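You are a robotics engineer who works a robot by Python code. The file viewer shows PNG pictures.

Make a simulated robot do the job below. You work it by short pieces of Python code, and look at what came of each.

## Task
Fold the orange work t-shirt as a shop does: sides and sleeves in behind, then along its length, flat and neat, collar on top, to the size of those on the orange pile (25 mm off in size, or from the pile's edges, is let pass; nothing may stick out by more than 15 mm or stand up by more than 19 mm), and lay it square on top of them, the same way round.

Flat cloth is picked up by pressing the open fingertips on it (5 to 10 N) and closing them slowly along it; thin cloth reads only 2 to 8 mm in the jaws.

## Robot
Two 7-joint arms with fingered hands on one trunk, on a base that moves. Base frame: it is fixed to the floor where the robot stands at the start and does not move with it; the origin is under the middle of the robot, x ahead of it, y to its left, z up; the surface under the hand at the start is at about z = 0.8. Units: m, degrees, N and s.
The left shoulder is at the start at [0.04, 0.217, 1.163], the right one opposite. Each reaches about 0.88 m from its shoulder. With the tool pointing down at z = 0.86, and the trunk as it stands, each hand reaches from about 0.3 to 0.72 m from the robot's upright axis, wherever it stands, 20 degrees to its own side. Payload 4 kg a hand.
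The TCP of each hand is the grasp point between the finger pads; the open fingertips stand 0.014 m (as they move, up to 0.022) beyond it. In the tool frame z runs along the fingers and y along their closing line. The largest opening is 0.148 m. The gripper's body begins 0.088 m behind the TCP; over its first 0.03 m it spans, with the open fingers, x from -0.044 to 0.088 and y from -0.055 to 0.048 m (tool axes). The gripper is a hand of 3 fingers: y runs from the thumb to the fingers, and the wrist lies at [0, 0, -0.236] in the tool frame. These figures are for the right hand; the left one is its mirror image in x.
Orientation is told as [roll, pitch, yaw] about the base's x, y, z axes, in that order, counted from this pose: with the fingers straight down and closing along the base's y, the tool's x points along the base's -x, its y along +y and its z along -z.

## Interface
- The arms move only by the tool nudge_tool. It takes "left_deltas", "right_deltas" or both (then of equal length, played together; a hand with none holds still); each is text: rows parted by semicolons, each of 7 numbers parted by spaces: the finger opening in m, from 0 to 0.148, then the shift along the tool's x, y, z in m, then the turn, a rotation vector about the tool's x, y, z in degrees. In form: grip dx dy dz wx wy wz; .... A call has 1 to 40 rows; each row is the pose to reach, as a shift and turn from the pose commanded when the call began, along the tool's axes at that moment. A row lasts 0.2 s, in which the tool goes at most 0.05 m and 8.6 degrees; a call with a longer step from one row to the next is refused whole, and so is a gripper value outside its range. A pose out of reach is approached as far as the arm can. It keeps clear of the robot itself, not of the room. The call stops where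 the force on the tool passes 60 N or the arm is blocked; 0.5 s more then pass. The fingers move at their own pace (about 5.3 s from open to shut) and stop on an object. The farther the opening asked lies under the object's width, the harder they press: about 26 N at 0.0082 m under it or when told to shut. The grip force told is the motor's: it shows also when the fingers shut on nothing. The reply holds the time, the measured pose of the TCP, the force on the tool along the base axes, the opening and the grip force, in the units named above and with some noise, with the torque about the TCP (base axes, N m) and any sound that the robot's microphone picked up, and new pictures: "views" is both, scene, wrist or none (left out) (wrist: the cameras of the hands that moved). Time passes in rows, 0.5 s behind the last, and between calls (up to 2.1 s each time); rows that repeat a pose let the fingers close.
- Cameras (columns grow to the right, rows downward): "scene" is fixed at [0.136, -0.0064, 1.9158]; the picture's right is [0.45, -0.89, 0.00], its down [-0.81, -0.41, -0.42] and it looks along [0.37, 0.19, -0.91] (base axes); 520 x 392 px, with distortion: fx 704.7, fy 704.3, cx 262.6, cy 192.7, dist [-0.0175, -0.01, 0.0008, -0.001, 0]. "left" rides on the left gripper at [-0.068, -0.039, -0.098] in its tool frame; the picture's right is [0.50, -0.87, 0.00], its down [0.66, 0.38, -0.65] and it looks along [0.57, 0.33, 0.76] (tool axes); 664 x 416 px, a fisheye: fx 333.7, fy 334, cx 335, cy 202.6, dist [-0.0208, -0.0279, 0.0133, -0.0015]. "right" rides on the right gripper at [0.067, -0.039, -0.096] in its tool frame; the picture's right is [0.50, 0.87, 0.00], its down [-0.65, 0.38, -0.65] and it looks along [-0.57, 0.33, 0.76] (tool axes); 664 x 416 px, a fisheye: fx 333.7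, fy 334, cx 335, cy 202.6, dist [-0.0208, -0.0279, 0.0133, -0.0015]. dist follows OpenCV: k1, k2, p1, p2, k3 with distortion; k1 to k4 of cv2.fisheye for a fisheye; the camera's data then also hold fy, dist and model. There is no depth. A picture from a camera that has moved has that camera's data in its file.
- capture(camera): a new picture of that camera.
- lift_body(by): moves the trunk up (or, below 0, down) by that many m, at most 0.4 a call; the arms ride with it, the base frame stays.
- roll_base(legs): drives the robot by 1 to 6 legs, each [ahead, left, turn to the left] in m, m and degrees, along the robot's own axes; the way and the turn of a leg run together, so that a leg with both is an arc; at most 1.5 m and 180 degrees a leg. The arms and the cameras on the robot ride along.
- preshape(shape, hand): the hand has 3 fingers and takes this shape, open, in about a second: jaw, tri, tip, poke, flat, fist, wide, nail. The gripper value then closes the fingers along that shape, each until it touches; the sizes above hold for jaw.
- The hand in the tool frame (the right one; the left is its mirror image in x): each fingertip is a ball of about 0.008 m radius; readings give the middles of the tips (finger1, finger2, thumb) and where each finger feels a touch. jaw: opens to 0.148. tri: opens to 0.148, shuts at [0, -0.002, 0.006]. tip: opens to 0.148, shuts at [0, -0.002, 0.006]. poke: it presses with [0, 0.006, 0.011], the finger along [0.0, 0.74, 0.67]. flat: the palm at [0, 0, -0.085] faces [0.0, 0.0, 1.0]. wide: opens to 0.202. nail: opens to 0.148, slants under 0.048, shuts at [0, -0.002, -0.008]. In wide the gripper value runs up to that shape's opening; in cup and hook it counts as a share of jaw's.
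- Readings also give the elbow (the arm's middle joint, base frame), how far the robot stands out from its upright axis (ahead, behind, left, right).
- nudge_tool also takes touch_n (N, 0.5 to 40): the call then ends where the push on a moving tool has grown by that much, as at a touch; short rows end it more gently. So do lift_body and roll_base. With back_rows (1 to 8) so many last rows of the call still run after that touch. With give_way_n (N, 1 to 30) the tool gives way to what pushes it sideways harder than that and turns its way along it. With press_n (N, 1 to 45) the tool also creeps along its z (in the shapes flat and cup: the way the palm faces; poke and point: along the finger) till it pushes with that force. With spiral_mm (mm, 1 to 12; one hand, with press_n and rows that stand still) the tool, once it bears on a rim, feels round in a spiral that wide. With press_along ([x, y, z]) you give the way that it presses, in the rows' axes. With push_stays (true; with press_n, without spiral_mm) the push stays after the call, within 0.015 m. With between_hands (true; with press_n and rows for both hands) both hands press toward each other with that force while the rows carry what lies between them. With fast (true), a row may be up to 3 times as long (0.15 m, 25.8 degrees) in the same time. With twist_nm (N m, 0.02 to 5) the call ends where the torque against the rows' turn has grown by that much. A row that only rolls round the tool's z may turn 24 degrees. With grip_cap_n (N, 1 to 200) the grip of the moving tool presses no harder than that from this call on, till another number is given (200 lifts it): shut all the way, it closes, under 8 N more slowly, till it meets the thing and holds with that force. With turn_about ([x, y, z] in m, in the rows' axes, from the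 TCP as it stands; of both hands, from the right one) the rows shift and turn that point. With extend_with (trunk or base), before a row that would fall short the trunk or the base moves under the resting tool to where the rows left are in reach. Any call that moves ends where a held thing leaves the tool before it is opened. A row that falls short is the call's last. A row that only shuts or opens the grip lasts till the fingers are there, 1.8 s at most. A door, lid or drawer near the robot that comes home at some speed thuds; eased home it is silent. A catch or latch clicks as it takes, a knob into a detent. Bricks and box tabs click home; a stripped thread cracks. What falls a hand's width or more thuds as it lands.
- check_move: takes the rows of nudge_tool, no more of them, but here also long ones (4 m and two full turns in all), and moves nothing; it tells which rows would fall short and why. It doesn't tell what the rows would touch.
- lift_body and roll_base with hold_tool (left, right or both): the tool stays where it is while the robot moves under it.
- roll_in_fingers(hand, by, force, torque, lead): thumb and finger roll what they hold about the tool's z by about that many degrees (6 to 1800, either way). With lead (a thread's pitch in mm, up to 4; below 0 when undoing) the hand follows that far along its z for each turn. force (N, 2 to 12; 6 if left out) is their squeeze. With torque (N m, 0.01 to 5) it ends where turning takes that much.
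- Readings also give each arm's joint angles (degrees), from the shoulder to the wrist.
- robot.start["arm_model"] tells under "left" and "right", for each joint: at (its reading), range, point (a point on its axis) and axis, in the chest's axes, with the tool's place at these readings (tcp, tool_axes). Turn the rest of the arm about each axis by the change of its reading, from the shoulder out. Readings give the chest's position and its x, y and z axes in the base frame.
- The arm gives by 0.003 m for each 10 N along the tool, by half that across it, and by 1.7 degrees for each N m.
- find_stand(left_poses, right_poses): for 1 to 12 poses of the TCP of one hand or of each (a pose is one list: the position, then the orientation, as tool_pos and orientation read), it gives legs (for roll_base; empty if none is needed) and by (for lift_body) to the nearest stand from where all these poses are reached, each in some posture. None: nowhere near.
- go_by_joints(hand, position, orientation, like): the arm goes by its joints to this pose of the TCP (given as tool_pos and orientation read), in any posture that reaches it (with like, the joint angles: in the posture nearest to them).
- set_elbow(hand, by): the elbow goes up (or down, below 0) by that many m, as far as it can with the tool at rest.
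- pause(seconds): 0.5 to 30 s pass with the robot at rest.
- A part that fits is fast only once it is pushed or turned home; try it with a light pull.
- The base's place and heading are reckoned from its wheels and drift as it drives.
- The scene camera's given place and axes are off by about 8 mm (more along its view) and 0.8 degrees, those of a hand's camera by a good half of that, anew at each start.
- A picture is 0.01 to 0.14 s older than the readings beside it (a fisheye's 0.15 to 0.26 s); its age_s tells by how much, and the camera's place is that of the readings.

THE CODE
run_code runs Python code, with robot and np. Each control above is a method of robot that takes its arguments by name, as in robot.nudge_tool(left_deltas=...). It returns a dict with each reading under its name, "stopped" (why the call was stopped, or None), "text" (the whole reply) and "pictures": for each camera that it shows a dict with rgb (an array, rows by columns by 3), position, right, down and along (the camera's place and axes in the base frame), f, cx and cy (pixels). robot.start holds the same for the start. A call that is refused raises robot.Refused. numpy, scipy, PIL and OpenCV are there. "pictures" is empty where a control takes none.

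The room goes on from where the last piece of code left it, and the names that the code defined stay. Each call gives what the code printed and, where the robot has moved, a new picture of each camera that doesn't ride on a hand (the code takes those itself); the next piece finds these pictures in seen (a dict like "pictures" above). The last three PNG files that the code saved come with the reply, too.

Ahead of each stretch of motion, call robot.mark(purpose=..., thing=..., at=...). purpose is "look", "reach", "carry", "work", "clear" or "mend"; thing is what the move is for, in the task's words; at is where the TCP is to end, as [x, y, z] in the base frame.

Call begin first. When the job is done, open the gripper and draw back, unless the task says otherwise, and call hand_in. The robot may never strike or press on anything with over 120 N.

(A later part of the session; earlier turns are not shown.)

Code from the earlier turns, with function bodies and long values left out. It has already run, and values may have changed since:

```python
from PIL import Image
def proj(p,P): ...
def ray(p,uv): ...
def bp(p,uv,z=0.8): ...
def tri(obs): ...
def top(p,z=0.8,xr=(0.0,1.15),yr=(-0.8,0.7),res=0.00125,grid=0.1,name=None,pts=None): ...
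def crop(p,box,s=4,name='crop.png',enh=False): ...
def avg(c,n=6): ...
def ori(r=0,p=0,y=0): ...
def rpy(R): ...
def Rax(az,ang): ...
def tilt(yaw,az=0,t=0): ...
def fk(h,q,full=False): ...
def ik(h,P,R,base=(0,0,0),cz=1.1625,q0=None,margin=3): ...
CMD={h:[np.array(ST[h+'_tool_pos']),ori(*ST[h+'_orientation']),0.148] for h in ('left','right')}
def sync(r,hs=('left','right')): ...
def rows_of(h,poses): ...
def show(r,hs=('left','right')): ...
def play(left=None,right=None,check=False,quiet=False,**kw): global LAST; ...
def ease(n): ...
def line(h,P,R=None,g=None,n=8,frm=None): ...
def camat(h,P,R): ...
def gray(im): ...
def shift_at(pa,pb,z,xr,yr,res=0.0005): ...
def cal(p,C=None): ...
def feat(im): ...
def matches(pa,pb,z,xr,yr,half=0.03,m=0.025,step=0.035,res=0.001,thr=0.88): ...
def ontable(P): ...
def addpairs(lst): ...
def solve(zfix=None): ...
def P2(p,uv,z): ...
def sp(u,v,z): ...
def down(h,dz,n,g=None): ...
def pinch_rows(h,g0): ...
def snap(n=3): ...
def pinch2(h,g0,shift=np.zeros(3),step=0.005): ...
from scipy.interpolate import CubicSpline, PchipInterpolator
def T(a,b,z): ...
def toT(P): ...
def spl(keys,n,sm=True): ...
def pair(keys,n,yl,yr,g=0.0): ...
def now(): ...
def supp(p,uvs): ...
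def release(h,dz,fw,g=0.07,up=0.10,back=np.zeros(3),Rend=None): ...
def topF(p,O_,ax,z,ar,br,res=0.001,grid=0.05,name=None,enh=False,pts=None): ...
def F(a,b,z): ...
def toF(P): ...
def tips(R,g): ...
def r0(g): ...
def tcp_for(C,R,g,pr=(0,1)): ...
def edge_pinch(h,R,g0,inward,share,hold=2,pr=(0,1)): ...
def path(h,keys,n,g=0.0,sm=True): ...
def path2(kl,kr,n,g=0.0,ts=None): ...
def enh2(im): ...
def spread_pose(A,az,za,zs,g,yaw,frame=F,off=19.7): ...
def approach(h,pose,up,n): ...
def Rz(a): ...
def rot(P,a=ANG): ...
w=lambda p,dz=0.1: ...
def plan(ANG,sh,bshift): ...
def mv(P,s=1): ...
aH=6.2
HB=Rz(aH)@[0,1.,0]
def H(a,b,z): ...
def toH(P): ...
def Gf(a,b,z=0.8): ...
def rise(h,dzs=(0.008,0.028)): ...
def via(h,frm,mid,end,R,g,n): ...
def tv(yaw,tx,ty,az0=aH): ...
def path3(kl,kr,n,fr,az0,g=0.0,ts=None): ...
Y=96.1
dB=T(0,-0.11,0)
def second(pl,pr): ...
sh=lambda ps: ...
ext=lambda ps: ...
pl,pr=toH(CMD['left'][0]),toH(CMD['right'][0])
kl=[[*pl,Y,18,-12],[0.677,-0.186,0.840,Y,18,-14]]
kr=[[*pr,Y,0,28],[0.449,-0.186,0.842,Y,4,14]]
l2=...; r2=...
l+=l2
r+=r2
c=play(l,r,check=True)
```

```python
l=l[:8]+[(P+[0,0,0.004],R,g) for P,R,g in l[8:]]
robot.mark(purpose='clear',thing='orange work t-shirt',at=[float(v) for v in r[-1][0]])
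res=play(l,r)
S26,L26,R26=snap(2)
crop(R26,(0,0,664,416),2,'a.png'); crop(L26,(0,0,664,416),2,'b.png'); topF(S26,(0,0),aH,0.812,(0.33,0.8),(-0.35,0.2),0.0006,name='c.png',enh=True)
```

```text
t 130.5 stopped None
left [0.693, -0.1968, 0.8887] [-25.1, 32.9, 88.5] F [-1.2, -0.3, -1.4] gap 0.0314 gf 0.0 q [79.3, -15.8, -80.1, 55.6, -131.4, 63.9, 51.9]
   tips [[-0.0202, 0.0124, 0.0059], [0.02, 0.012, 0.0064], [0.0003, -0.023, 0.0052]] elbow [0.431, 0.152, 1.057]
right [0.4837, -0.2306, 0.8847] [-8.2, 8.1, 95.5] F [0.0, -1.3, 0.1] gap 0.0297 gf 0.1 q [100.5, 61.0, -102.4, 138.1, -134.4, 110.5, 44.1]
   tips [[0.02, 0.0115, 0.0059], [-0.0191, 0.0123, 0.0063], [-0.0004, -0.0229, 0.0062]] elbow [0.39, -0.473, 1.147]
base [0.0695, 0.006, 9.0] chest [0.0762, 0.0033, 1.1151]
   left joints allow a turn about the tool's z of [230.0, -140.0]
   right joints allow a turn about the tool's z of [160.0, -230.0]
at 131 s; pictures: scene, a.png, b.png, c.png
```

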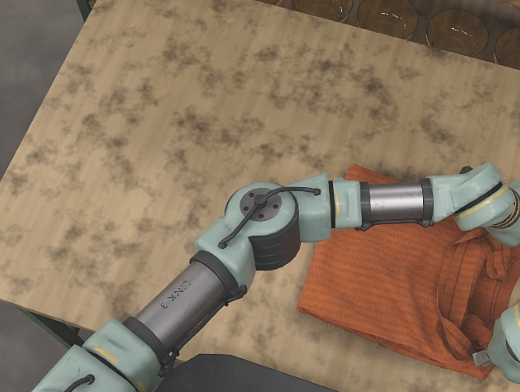

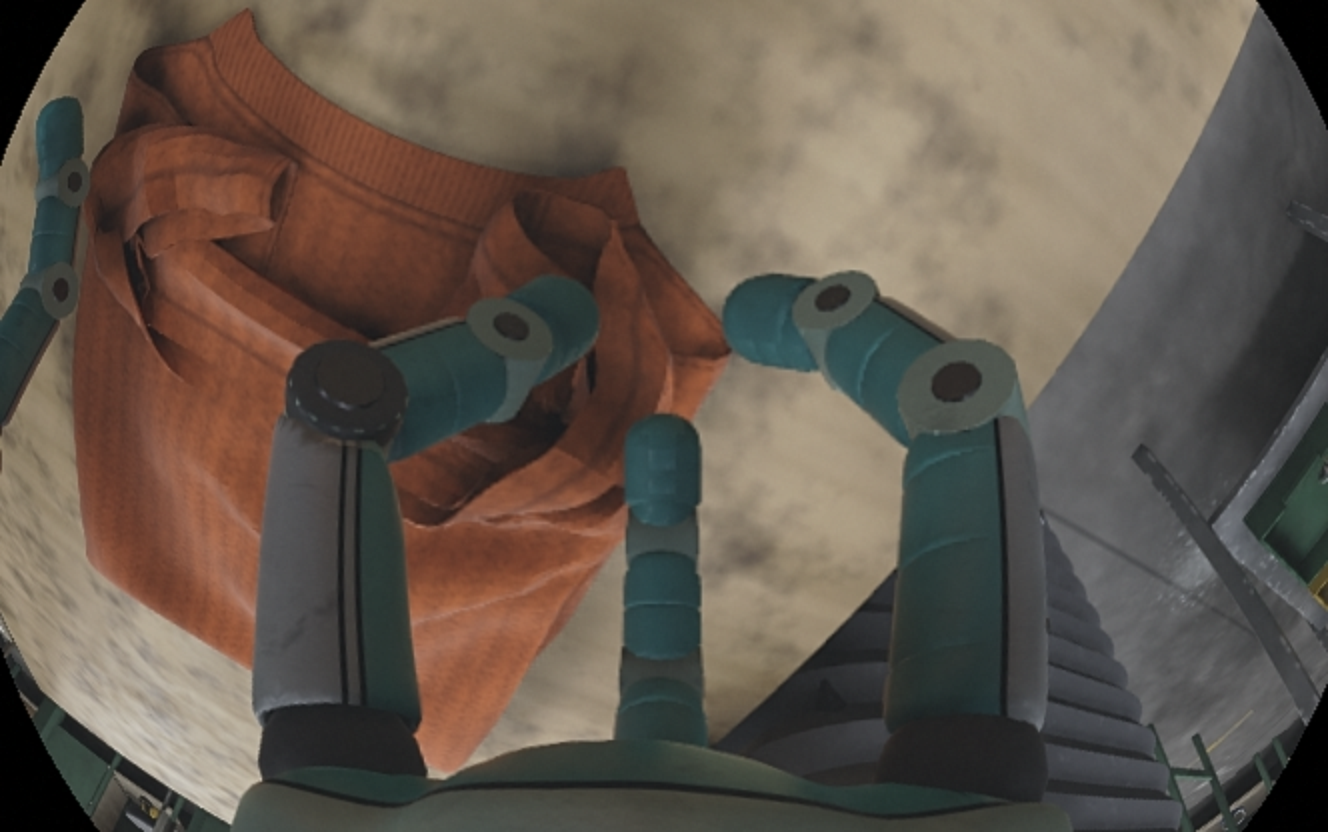

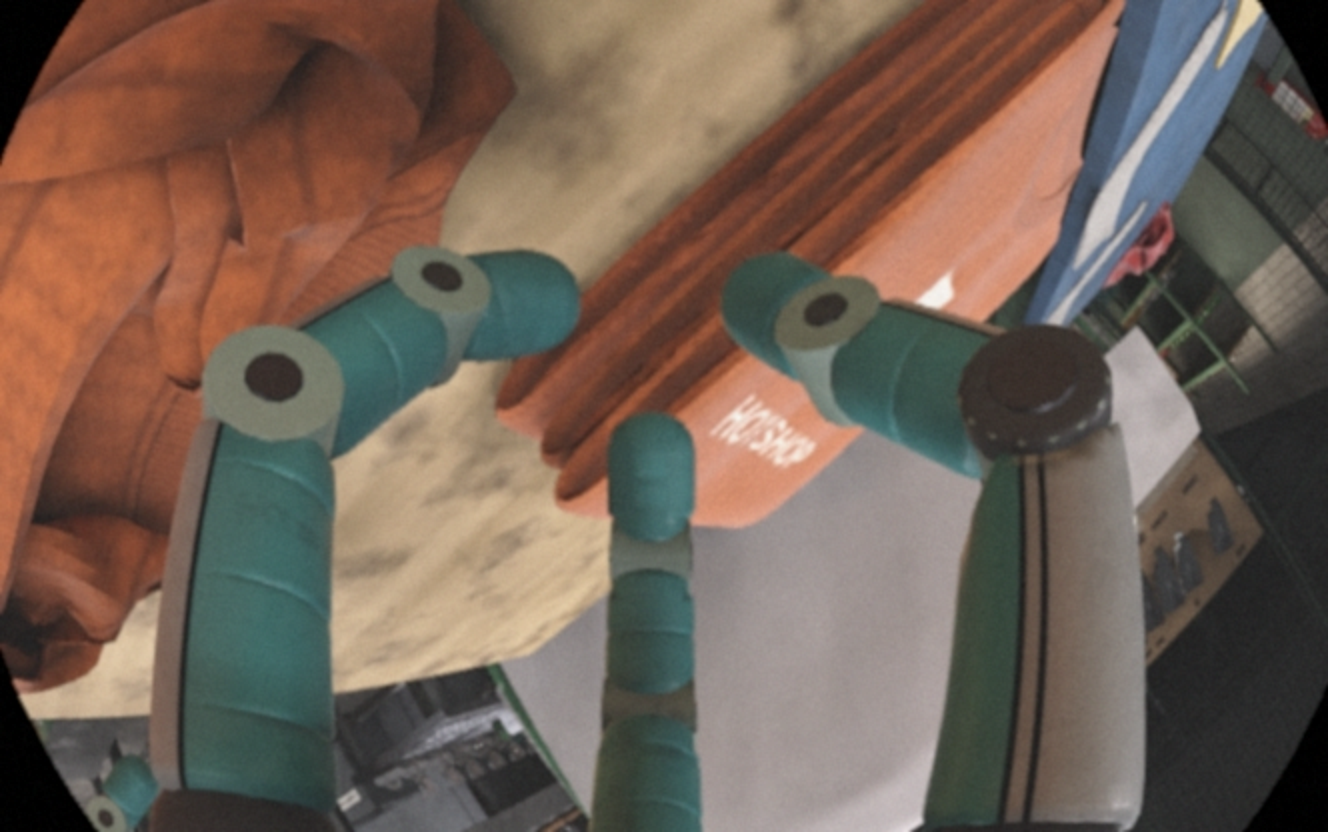

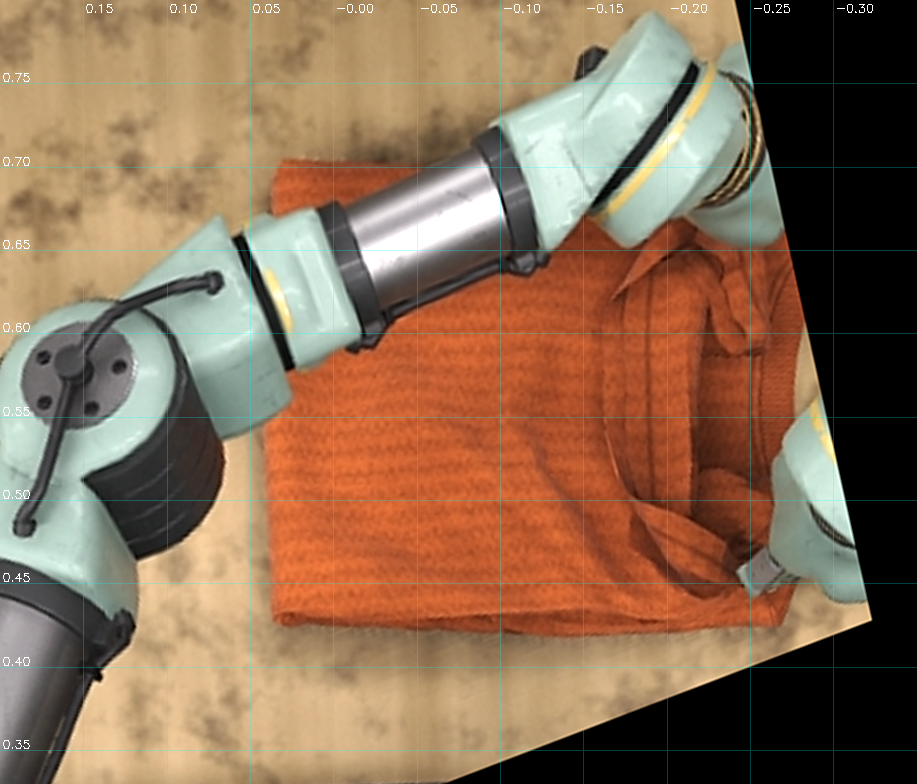

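```python
gs=np.arange(0.025,0.1481,0.00533)
sr=[spread_pose((0.558,-0.128),-118,0.8105,0.8150,min(g,0.148),158.2,H,aH) for g in gs]
Y5=126.2
def grip5(a,bs,g,gap=0.0,zs=0.8100,zp=0.8008,tmax=20):
    "single tip on the stack at (a,bs), the pair on the table beyond the fold"
    ge=max(g,0.018); t=min(np.degrees(np.arcsin((zs-zp)/(1.5*r0(ge)))),tmax); R=tilt(Y5,aH-90,t); tp=tips(R,ge); i=np.argmin(tp@HB)
    return (H(a,bs,zs+0.008)-tp[i],R,float(g))
gl,gr=grip5(0.468,-0.005,0.06),grip5(0.658,-0.007,0.06)
hovL=(gl[0]+H(0,0.03,0.09),gl[1],0.06)
c=play([(H(0.65,-0.05,0.93),tv(110,10,-20),0.06),hovL,hovL,hovL],[(CMD['right'][0]+[0,0,0.01],ori(0,0,130),0.025),sr[0],sr[-1],w(sr[-1],0.08)],check=True)
for db,dh in [((0,0),0),((0,0.1),0),((-0.02,0),20),((-0.02,0.05),15)]:
    B0=np.array([0.0695,0.006,0]); f=lambda p:(B0+Rz(-dh)@(p[0]-B0-T(db[0],db[1],0)),Rz(-dh)@p[1],p[2])
    print(db,dh); c=play([(H(0.65,-0.05,0.93),tv(110,10,-20),0.06),f(hovL),f(gl),f(grip5(0.468,-0.005,0))],[w(CMD['right'],0.02),f(w(gr,0.08)),f(gr),f(grip5(0.658,-0.007,0))],check=True)
```

```text
every row is in reach
left fingertips at the last pose, as now bent (base frame): [[0.436, 0.123, 0.9], [0.46, 0.091, 0.905], [0.476, 0.128, 0.901]]
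right fingertips at the last pose, as now bent (base frame): [[0.552, -0.162, 0.902], [0.516, -0.148, 0.902], [0.547, -0.122, 0.901]]
(0, 0) 0
every row is in reach
left fingertips at the last pose, as now bent (base frame): [[0.442, 0.072, 0.808], [0.466, 0.041, 0.819], [0.482, 0.076, 0.809]]
right fingertips at the last pose, as now bent (base frame): [[0.656, 0.058, 0.82], [0.633, 0.087, 0.809], [0.672, 0.093, 0.808]]
(0, 0.1) 0
every row is in reach
left fingertips at the last pose, as now bent (base frame): [[0.457, -0.027, 0.808], [0.481, -0.058, 0.819], [0.497, -0.023, 0.808]]
right fingertips at the last pose, as now bent (base frame): [[0.671, -0.041, 0.82], [0.648, -0.011, 0.809], [0.687, -0.006, 0.808]]
(-0.02, 0) 20
every row is in reach
left fingertips at the last pose, as now bent (base frame): [[0.461, -0.064, 0.807], [0.473, -0.1, 0.819], [0.501, -0.073, 0.808]]
right fingertips at the last pose, as now bent (base frame): [[0.658, -0.15, 0.82], [0.646, -0.114, 0.809], [0.685, -0.123, 0.808]]
(-0.02, 0.05) 15
every row is in reach
left fingertips at the last pose, as now bent (base frame): [[0.46, -0.079, 0.807], [0.475, -0.114, 0.819], [0.5, -0.085, 0.808]]
right fingertips at the last pose, as now bent (base frame): [[0.664, -0.147, 0.82], [0.649, -0.113, 0.808], [0.689, -0.118, 0.808]]
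at 131 s; pictures: scene
```

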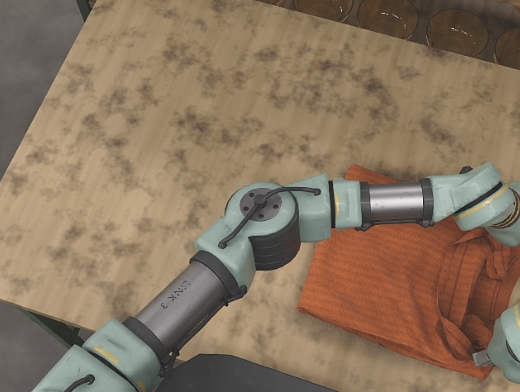

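```python
l=via('left',CMD['left'],H(0.64,-0.02,0.94),hovL[0]+H(0,0.03,0.01),hovL[1],0.06,14)
r=via('right',CMD['right'],H(0.48,-0.235,0.89),sr[0][0]+[0,0,0.03],sr[0][1],0.025,12)
r=[(CMD['right'][0],CMD['right'][1],0.025)]*0+r+[(sr[0][0]+[0,0,d],sr[0][1],0.025) for d in (0.016,0.007,0.002,0)]+sr[1:]
l=l+[l[-1]]*(len(r)-len(l)); print(len(r), min(np.linalg.norm(a[0]-b[0]) for a,b in zip(l,r)))
c=play(l,r,check=True)
if 'every row is in reach' in c['text']:
    robot.mark(purpose='work',thing='orange work t-shirt',at=[float(v) for v in r[-1][0]])
    res=play(l,r)
    S27,L27,R27=snap(2)
    crop(R27,(0,0,664,416),2,'a.png'); crop(L27,(0,0,664,416),2,'b.png'); topF(S27,(0,0),aH,0.812,(0.33,0.8),(-0.35,0.2),0.0006,name='c.png',enh=True)
```

```text
39 0.21203553415927945
every row is in reach
left fingertips at the last pose, as now bent (base frame): [[0.433, 0.153, 0.91], [0.457, 0.121, 0.915], [0.473, 0.158, 0.911]]
right fingertips at the last pose, as now bent (base frame): [[0.553, -0.162, 0.822], [0.516, -0.148, 0.822], [0.547, -0.122, 0.821]]
t 140.0 stopped None
left [0.455, 0.1447, 0.9175] [4.5, 7.9, 126.5] F [-0.1, 0.2, -0.8] gap 0.0605 gf 0.1 q [89.3, 32.9, -81.2, 121.7, -119.9, 107.2, 82.1]
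   tips [[-0.0324, 0.0186, 0.006], [0.0333, 0.0193, 0.0055], [0.0003, -0.038, 0.0061]] elbow [0.368, 0.447, 1.115]
right [0.538, -0.1433, 0.8273] [2.4, 0.1, 158.0] F [0.1, 1.1, 0.6] gap 0.147 gf 0.1 q [96.4, 44.8, -108.4, 115.5, -119.5, 93.0, -16.5]
   tips [[0.0716, 0.0416, 0.0062], [-0.0713, 0.0418, 0.0058], [0.0003, -0.0821, 0.0061]] elbow [0.457, -0.393, 1.136]
base [0.0695, 0.006, 9.0] chest [0.076, 0.0054, 1.1135]
   left joints allow a turn about the tool's z of [260.0, -120.0]
   right joints allow a turn about the tool's z of [220.0, -160.0]
at 140 s; pictures: scene, a.png, b.png, c.png
```

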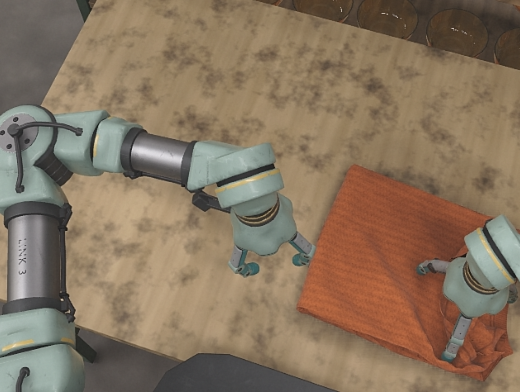

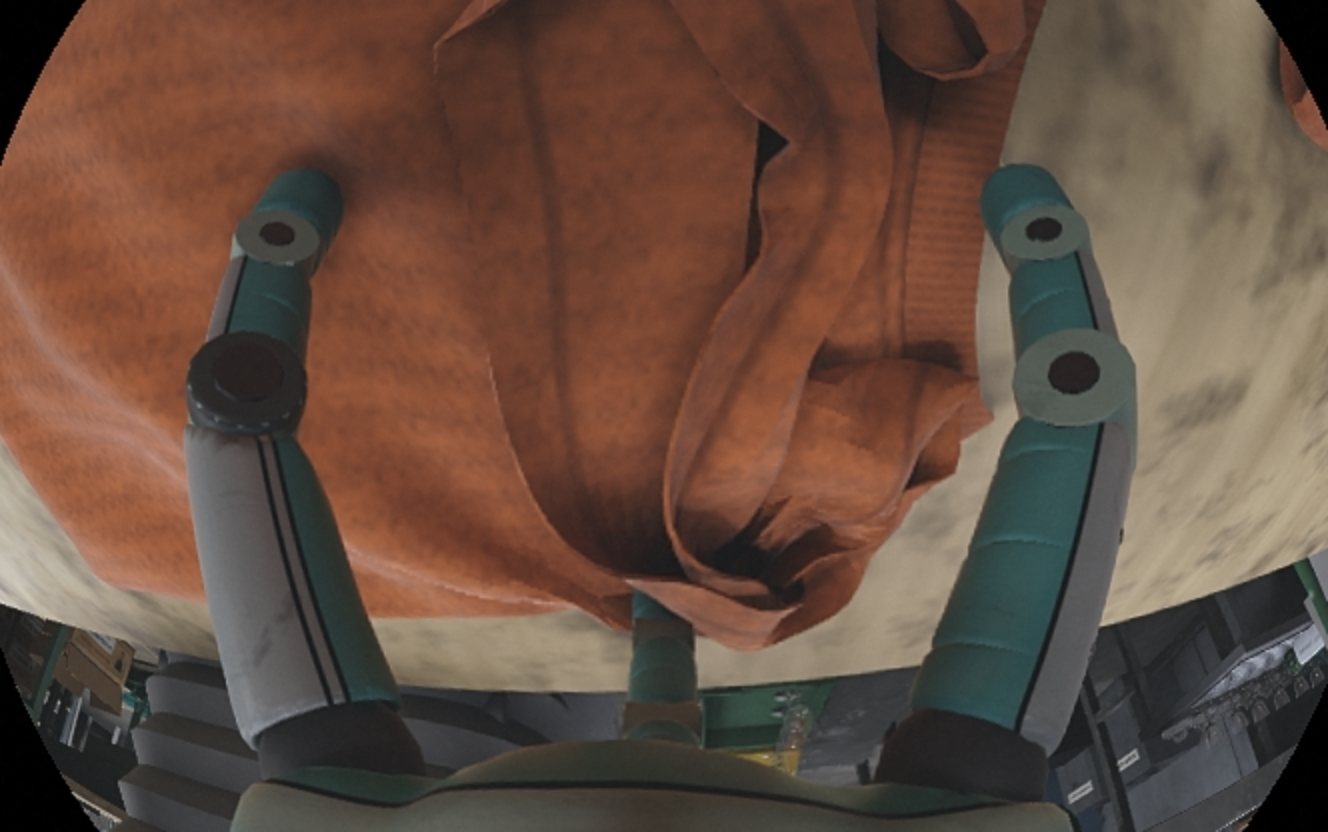

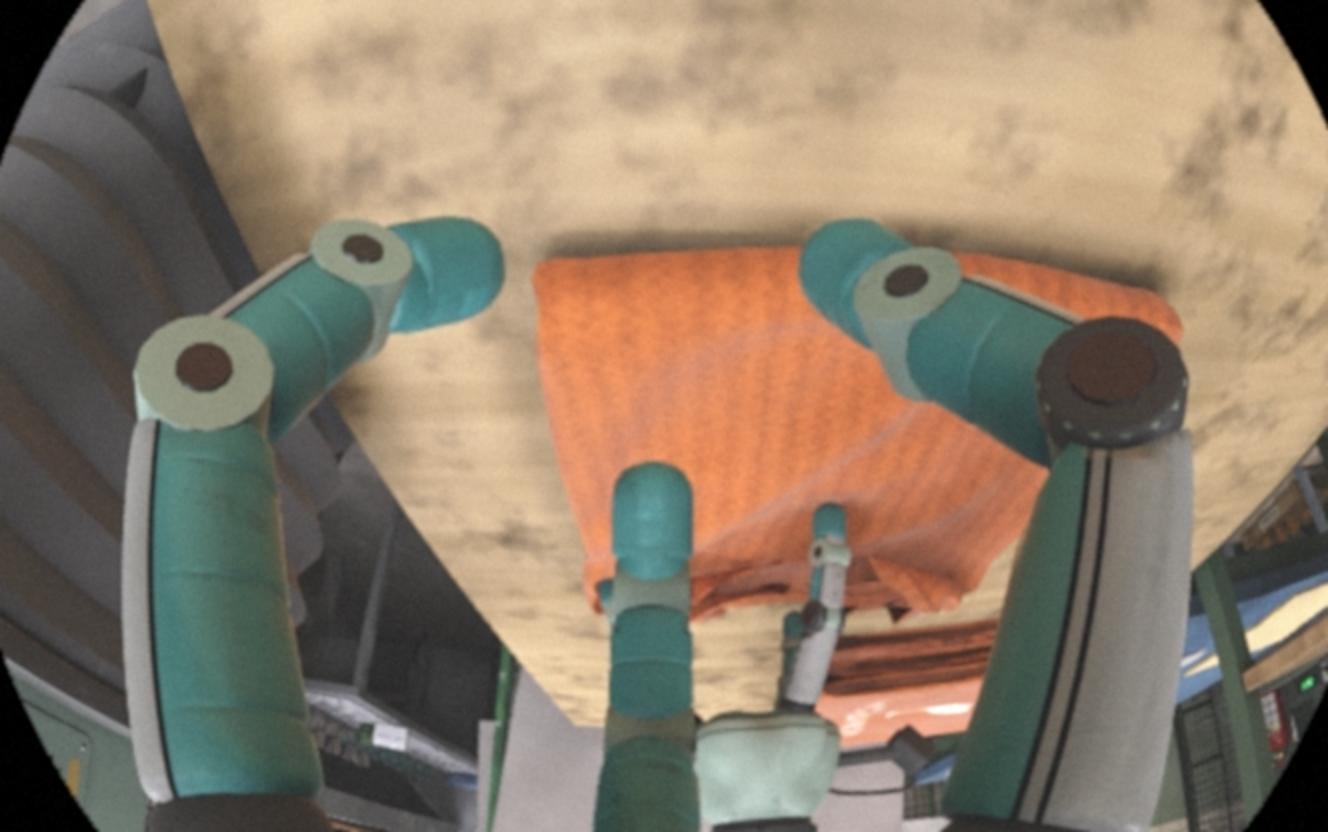

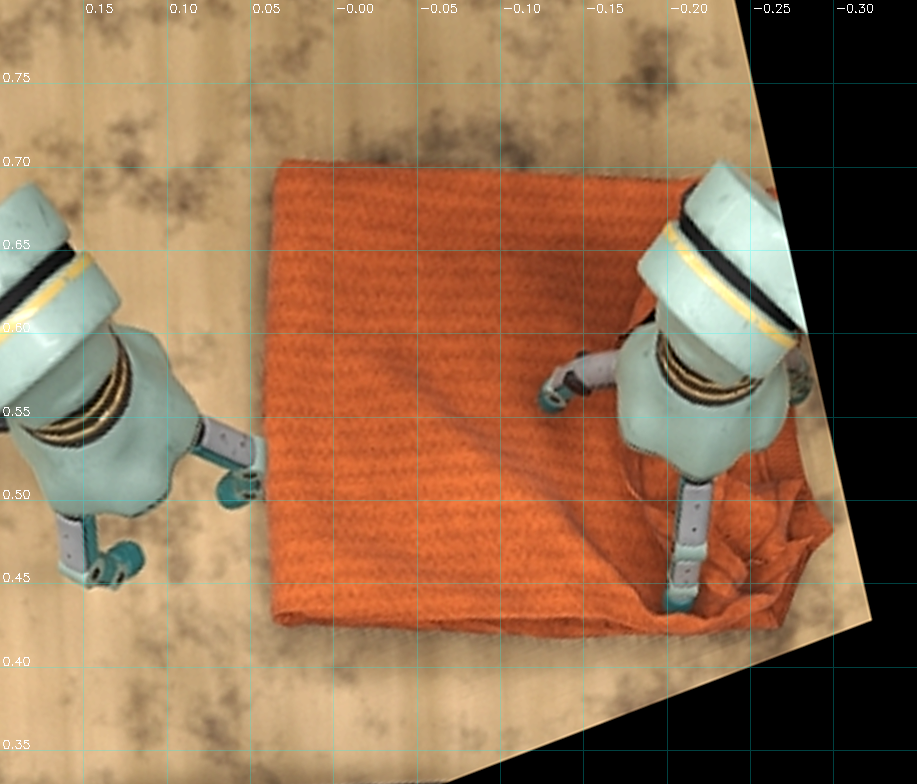

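```python
robot.mark(purpose='reach',thing='orange work t-shirt',at=[float(v) for v in gr[0]])
r=rise('right',(0.01,0.03,0.055))
r=[(P,R,0.145) for P,R,g in r]
r+=via('right',r[-1],H(0.62,-0.11,0.92),gr[0]+[0,0,0.07],gr[1],0.06,14)
l=[tuple(CMD['left'])]*9+line('left',gl[0]+[0,0,0.07],gl[1],0.06,8)
c=play(l,r,check=True)
if 'every row is in reach' in c['text']:
    res=play(l,r)
    S28,L28,R28=snap(3)
    a=topF(L28,(0,0),aH,0.810,(0.38,0.76),(-0.18,0.14),0.0005,0.02); b=topF(R28,(0,0),aH,0.810,(0.38,0.76),(-0.18,0.14),0.0005,0.02,enh=True)
    Image.fromarray(np.hstack([a,b])).save('a.png'); crop(R28,(0,0,664,416),2,'b.png'); crop(L28,(0,0,664,416),2,'c.png')
def armpts(h,res):
    P,Rt,pts=fk(h,res[h+'_joint angles'],True); C=np.array(res['chest axes']).T; c0=np.array(res['chest position'])
    return np.array([C@p+c0 for p in list(pts)+[P]])
A,B=armpts('left',res),armpts('right',res)
dn=lambda p:np.concatenate([np.linspace(p[i],p[i+1],8) for i in range(2,7)])
print('axis clearance',np.linalg.norm(dn(A)[:,None]-dn(B)[None],axis=-1).min())
```

```text
every row is in reach
left fingertips at the last pose, as now bent (base frame): [[0.426, 0.1, 0.878], [0.465, 0.047, 0.887], [0.492, 0.107, 0.878]]
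right fingertips at the last pose, as now bent (base frame): [[0.66, 0.021, 0.895], [0.576, 0.134, 0.876], [0.717, 0.149, 0.876]]
t 145.1 stopped None
left [0.4612, 0.086, 0.8876] [4.6, 7.9, 126.5] F [-0.5, 0.4, -0.3] gap 0.0605 gf 0.1 q [86.0, 23.2, -83.3, 118.2, -124.8, 105.5, 88.6]
   tips [[-0.0324, 0.0186, 0.006], [0.0333, 0.0193, 0.0055], [0.0003, -0.038, 0.0061]] elbow [0.401, 0.395, 1.094]
right [0.6517, 0.1021, 0.8883] [4.8, 7.9, 126.5] F [0.3, -1.0, -0.2] gap 0.0588 gf 0.0 q [98.3, -3.7, -106.9, 52.8, -112.4, 108.1, -7.3]
   tips [[0.0323, 0.019, 0.006], [-0.0331, 0.0187, 0.0058], [0.0007, -0.0369, 0.0063]] elbow [0.492, -0.095, 1.158]
base [0.0695, 0.006, 9.0] chest [0.0765, 0.0066, 1.1135]
   left joints allow a turn about the tool's z of [270.0, -110.0]
   right joints allow a turn about the tool's z of [200.0, -160.0]
axis clearance 0.16378951237207548
at 145 s; pictures: scene, a.png, b.png, c.png
```

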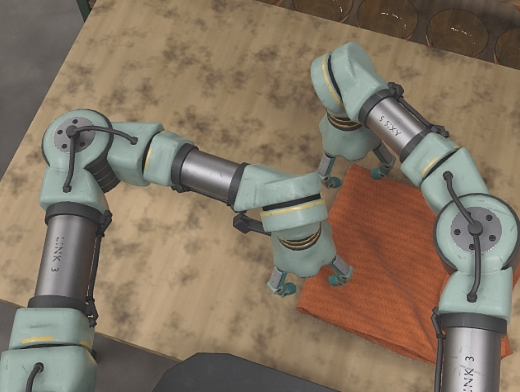

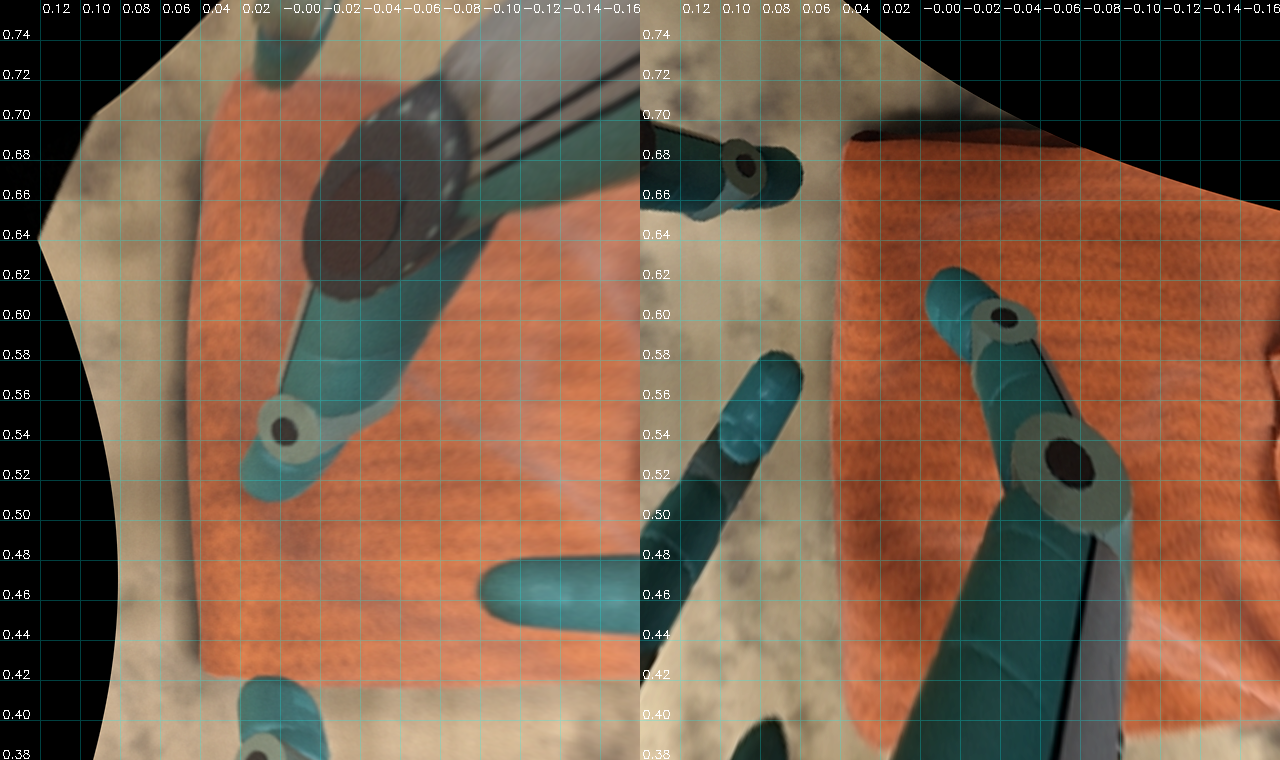

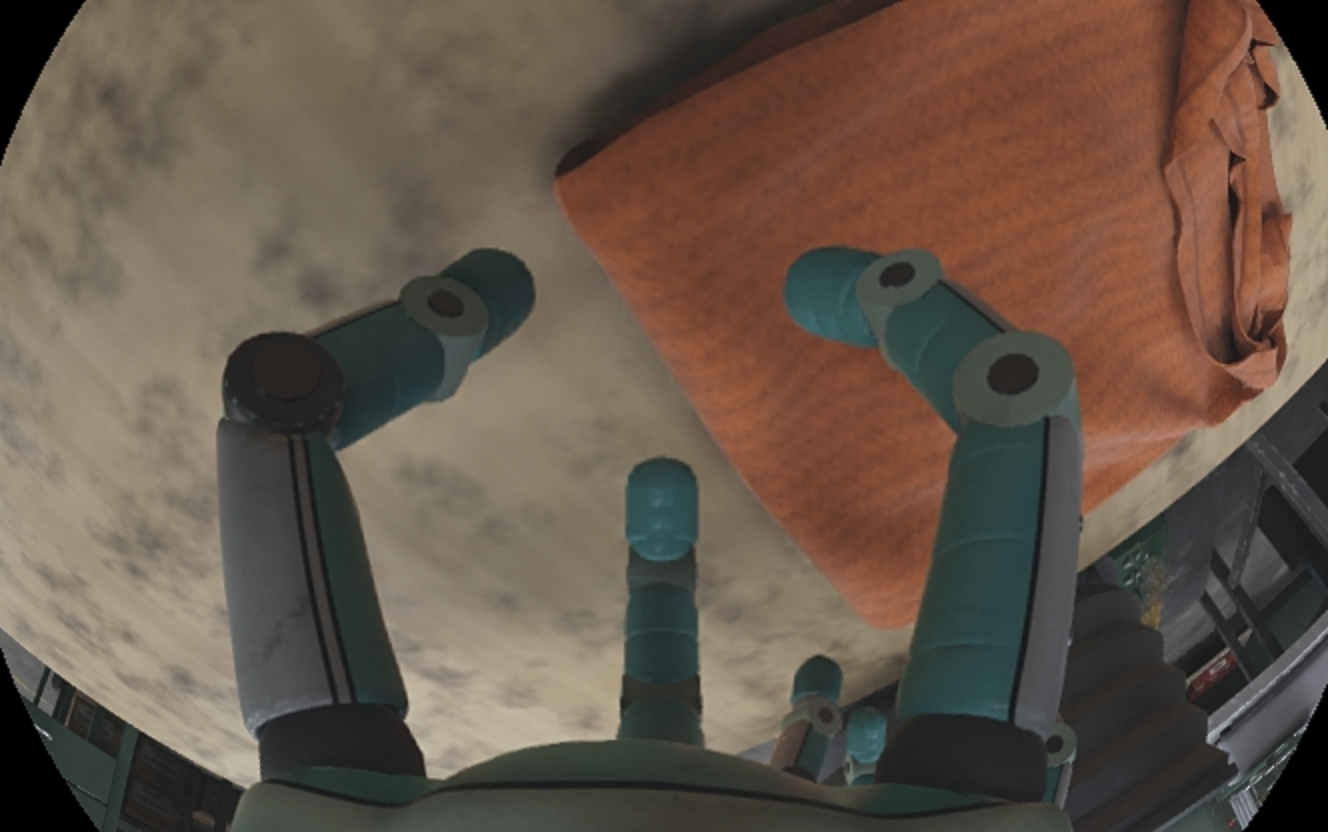

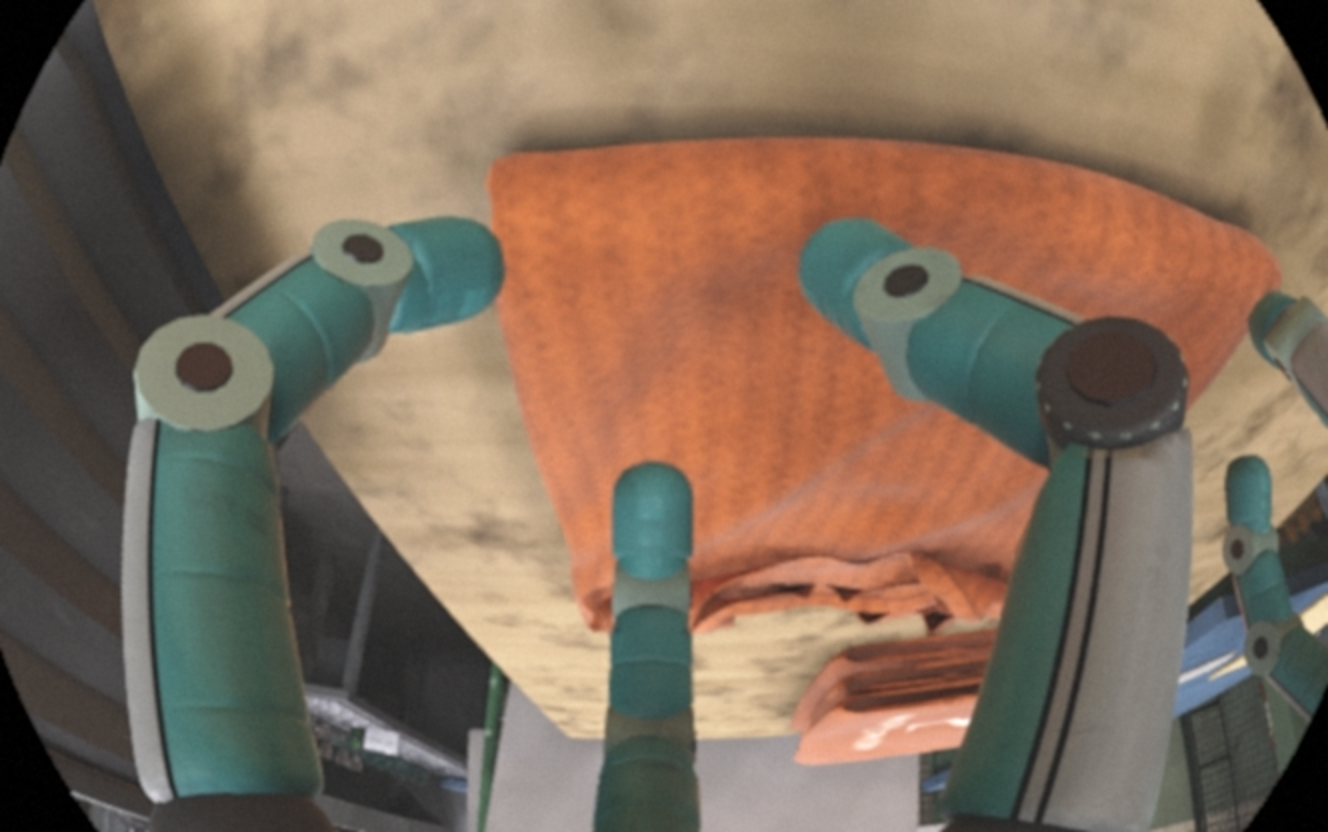

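```python
kw=dict(zs=0.8090,zp=0.8012,tmax=20)
gl,gr=grip5(0.466,-0.001,0.06,**kw),grip5(0.652,-0.003,0.06,**kw)
l=line('left',gl[0]+[0,0,0.012],gl[1],0.06,5)+[(gl[0]+[0,0,d],gl[1],0.06) for d in (0.004,0,0)]
r=line('right',gr[0]+[0,0,0.012],gr[1],0.06,5)+[(gr[0]+[0,0,d],gr[1],0.06) for d in (0.004,0,0)]
gs=list(np.arange(0.055,0.009,-0.005))+[0,0]
l+=[grip5(0.466,-0.001,g,**kw) for g in gs]; r+=[grip5(0.652,-0.003,g,**kw) for g in gs]
c=play(l,r,check=True)
if 'every row is in reach' in c['text']:
    res=play(l,r)
    S29,L29,R29=snap(2)
    crop(R29,(0,0,664,416),2,'a.png'); crop(L29,(0,0,664,416),2,'b.png'); crop(S29,(220,100,520,392),3,'c.png')
```

```text
every row is in reach
left fingertips at the last pose, as now bent (base frame): [[0.426, 0.082, 0.806], [0.465, 0.031, 0.823], [0.492, 0.089, 0.806]]
right fingertips at the last pose, as now bent (base frame): [[0.651, 0.048, 0.823], [0.612, 0.098, 0.806], [0.677, 0.104, 0.807]]
t 149.6 stopped None
left [0.4614, 0.0701, 0.8185] [8.7, 15.0, 127.5] F [0.5, 0.7, 2.3] gap 0.0221 gf 25.8 q [74.0, 25.9, -83.7, 118.5, -131.3, 94.3, 90.0]
   tips [[-0.0076, 0.002, 0.0008], [0.0109, 0.0038, 0.0018], [-0.0005, -0.013, 0.0021]] elbow [0.381, 0.408, 1.024]
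right [0.6468, 0.0853, 0.8189] [8.8, 15.0, 127.2] F [-1.8, -0.4, 1.7] gap 0.0207 gf 26.3 q [92.4, -7.2, -113.5, 50.1, -115.9, 106.7, -5.2]
   tips [[0.0109, 0.0074, 0.0026], [-0.0094, 0.0027, 0.002], [0.0009, -0.0107, 0.0016]] elbow [0.488, -0.074, 1.117]
base [0.0695, 0.006, 9.0] chest [0.076, 0.0071, 1.1135]
   left_mean force [0.56, 0.86, 2.47]
   right_mean force [-1.55, -0.42, 1.86]
   left joints allow a turn about the tool's z of [280.0, -110.0]
   right joints allow a turn about the tool's z of [190.0, -160.0]
at 150 s; pictures: scene, a.png, b.png, c.png
```

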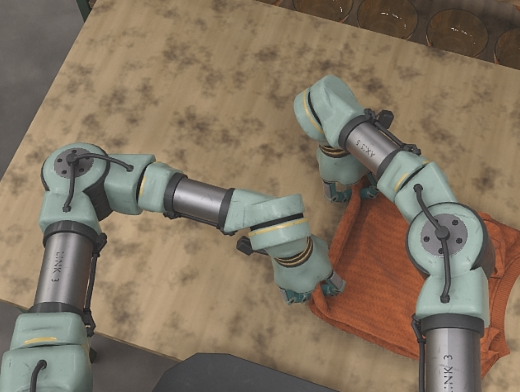

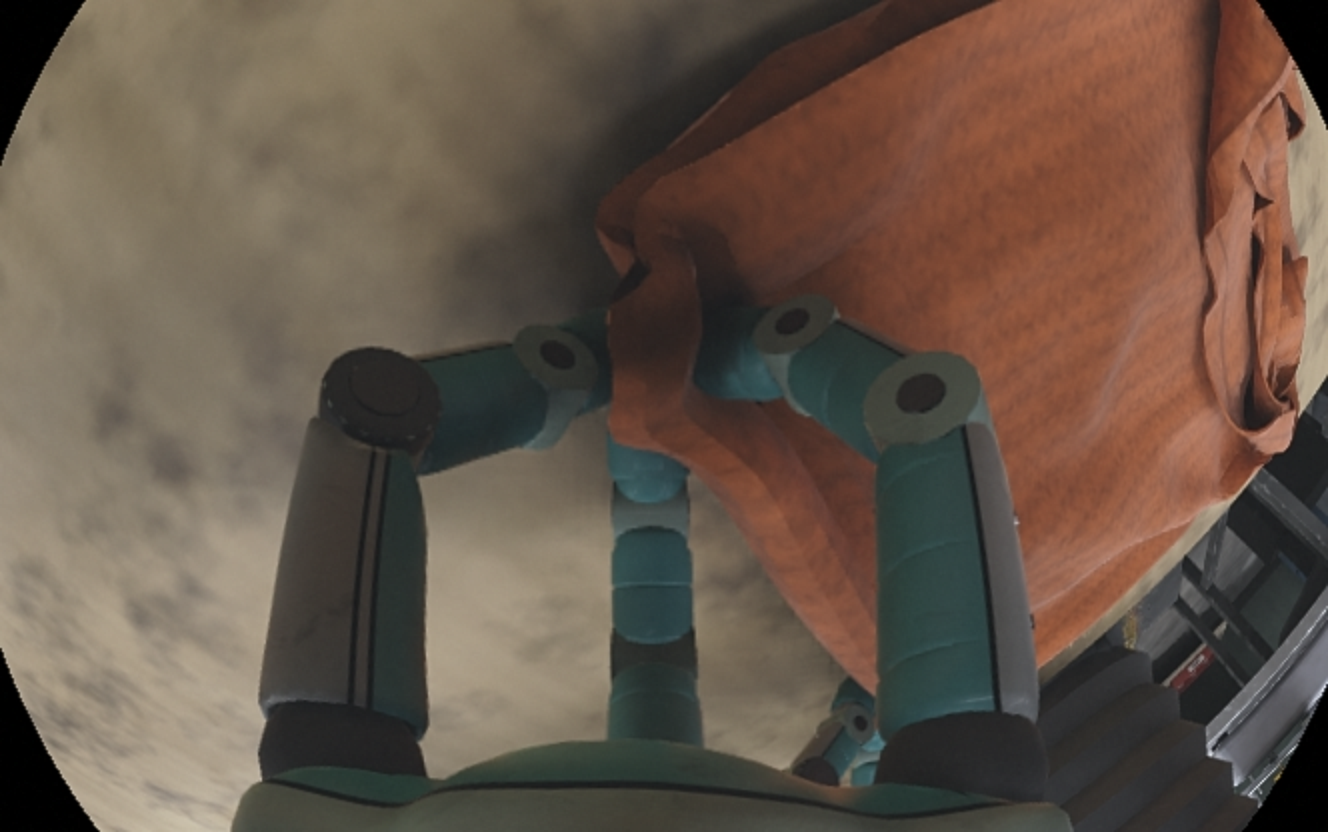

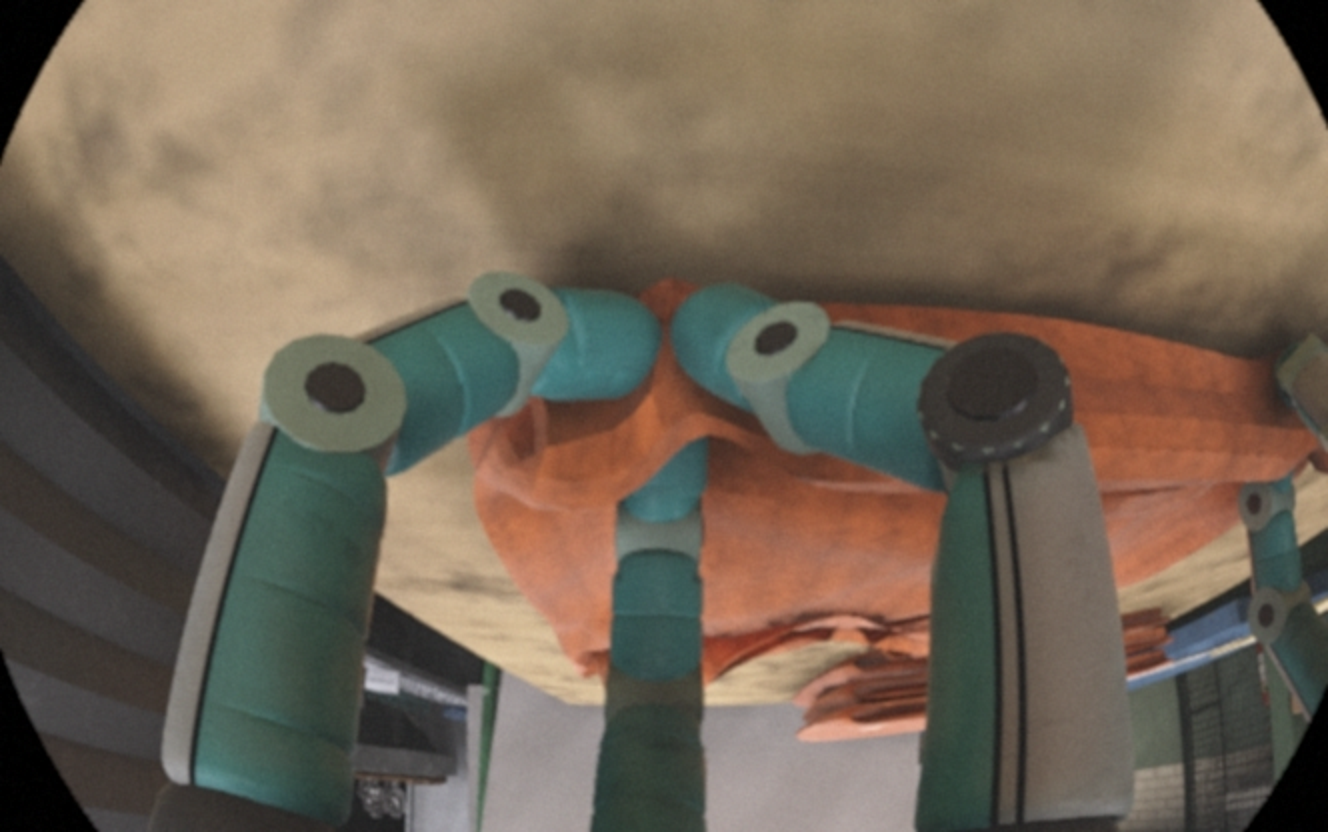

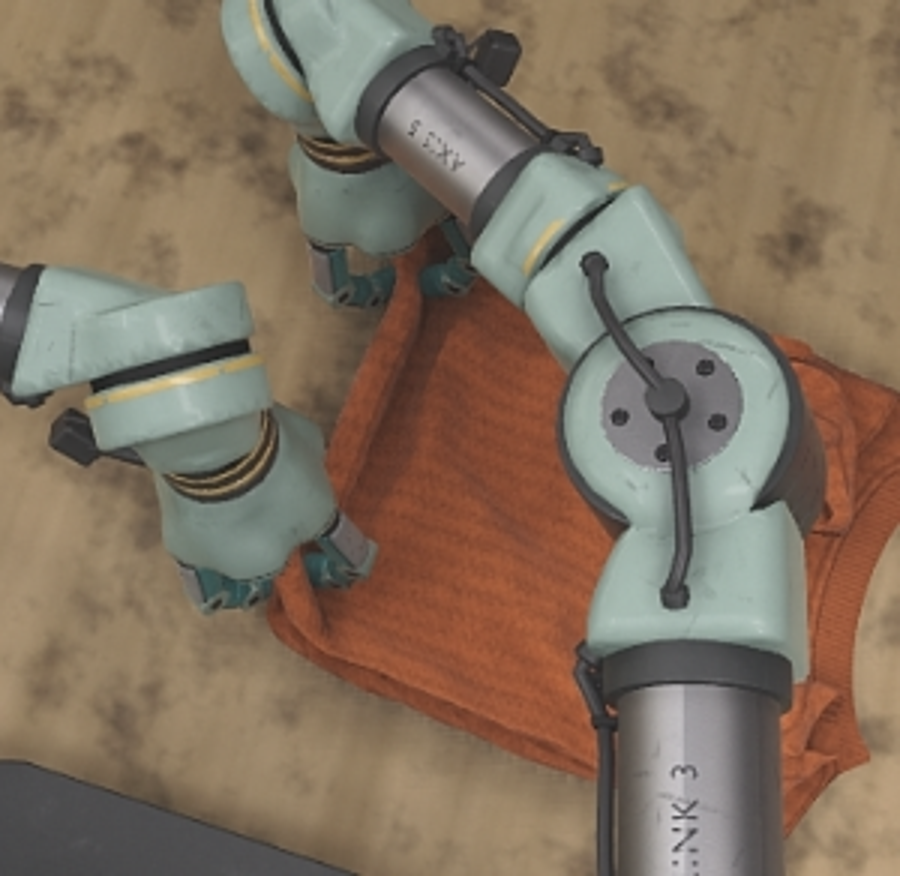

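```python
robot.mark(purpose='carry',thing='orange work t-shirt',at=[float(v) for v in H(0.652,-0.10,1.20)])
CMD['left'][2]=CMD['right'][2]=0.0
res=robot.lift_body(by=0.09); show(res); sync(res)
if not res['stopped']:
    pl,pr=toH(CMD['left'][0]),toH(CMD['right'][0])
    kl=[[*pl,Y5,0,-17.5],[0.466,-0.02,1.04,Y5,0,-10],[0.465,-0.10,1.20,Y5,0,0]]; kr=[[*pr,Y5,0,-17.5],[0.653,-0.021,1.04,Y5,0,-10],[0.653,-0.101,1.20,Y5,0,0]]
    l,r=path3(kl,kr,13,H,aH)
    c=play(l,r,check=True)
    if 'every row is in reach' in c['text']: res=play(l,r)
S30,L30,R30=snap(2)
crop(R30,(0,0,664,416),2,'a.png'); crop(L30,(0,0,664,416),2,'b.png'); crop(S30,(220,100,520,392),3,'c.png')
```

```text
t 151.4 stopped None
left [0.4611, 0.07, 0.9055] [8.8, 14.9, 127.5] F [1.1, -0.1, -1.1] gap 0.0218 gf 25.8 q [73.3, 25.9, -83.1, 118.6, -132.0, 95.1, 89.6]
   tips [[-0.0076, 0.002, 0.0008], [0.0109, 0.0038, 0.0018], [-0.0005, -0.013, 0.0021]] elbow [0.38, 0.408, 1.108]
right [0.647, 0.0859, 0.9064] [8.8, 15.0, 127.3] F [-1.9, -1.7, -0.4] gap 0.0204 gf 26.3 q [92.1, -7.1, -112.9, 50.3, -116.7, 107.1, -5.1]
   tips [[0.0098, 0.0077, 0.0038], [-0.0094, 0.0027, 0.002], [0.0009, -0.0107, 0.0016]] elbow [0.488, -0.075, 1.205]
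base [0.0695, 0.006, 9.0] chest [0.0772, 0.0071, 1.2022]
every row is in reach
left fingertips at the last pose, as now bent (base frame): [[0.466, -0.045, 1.2], [0.476, -0.061, 1.199], [0.483, -0.042, 1.198]]
right fingertips at the last pose, as now bent (base frame): [[0.66, -0.044, 1.198], [0.653, -0.025, 1.199], [0.669, -0.024, 1.199]]
t 154.8 stopped None
left [0.473, -0.0511, 1.2006] [0.2, 0.0, 126.1] F [1.6, 0.1, -1.4] gap 0.0216 gf 25.6 q [117.3, -5.2, -79.8, 80.5, -108.4, 125.8, 73.5]
   tips [[-0.0076, 0.002, 0.0008], [0.0109, 0.0038, 0.0018], [-0.0005, -0.013, 0.0021]] elbow [0.401, 0.213, 1.373]
right [0.6605, -0.0329, 1.2005] [0.1, -0.1, 126.3] F [-2.0, 0.1, -1.1] gap 0.0199 gf 26.0 q [121.6, 16.3, -107.0, 60.6, -102.5, 122.2, -27.5]
   tips [[0.0098, 0.0077, 0.0038], [-0.0094, 0.0027, 0.002], [0.0009, -0.0107, 0.0016]] elbow [0.463, -0.228, 1.383]
base [0.0695, 0.006, 9.0] chest [0.077, 0.0046, 1.2022]
   left joints allow a turn about the tool's z of [240.0, -120.0]
   right joints allow a turn about the tool's z of [220.0, -140.0]
at 155 s; pictures: scene, a.png, b.png, c.png
```

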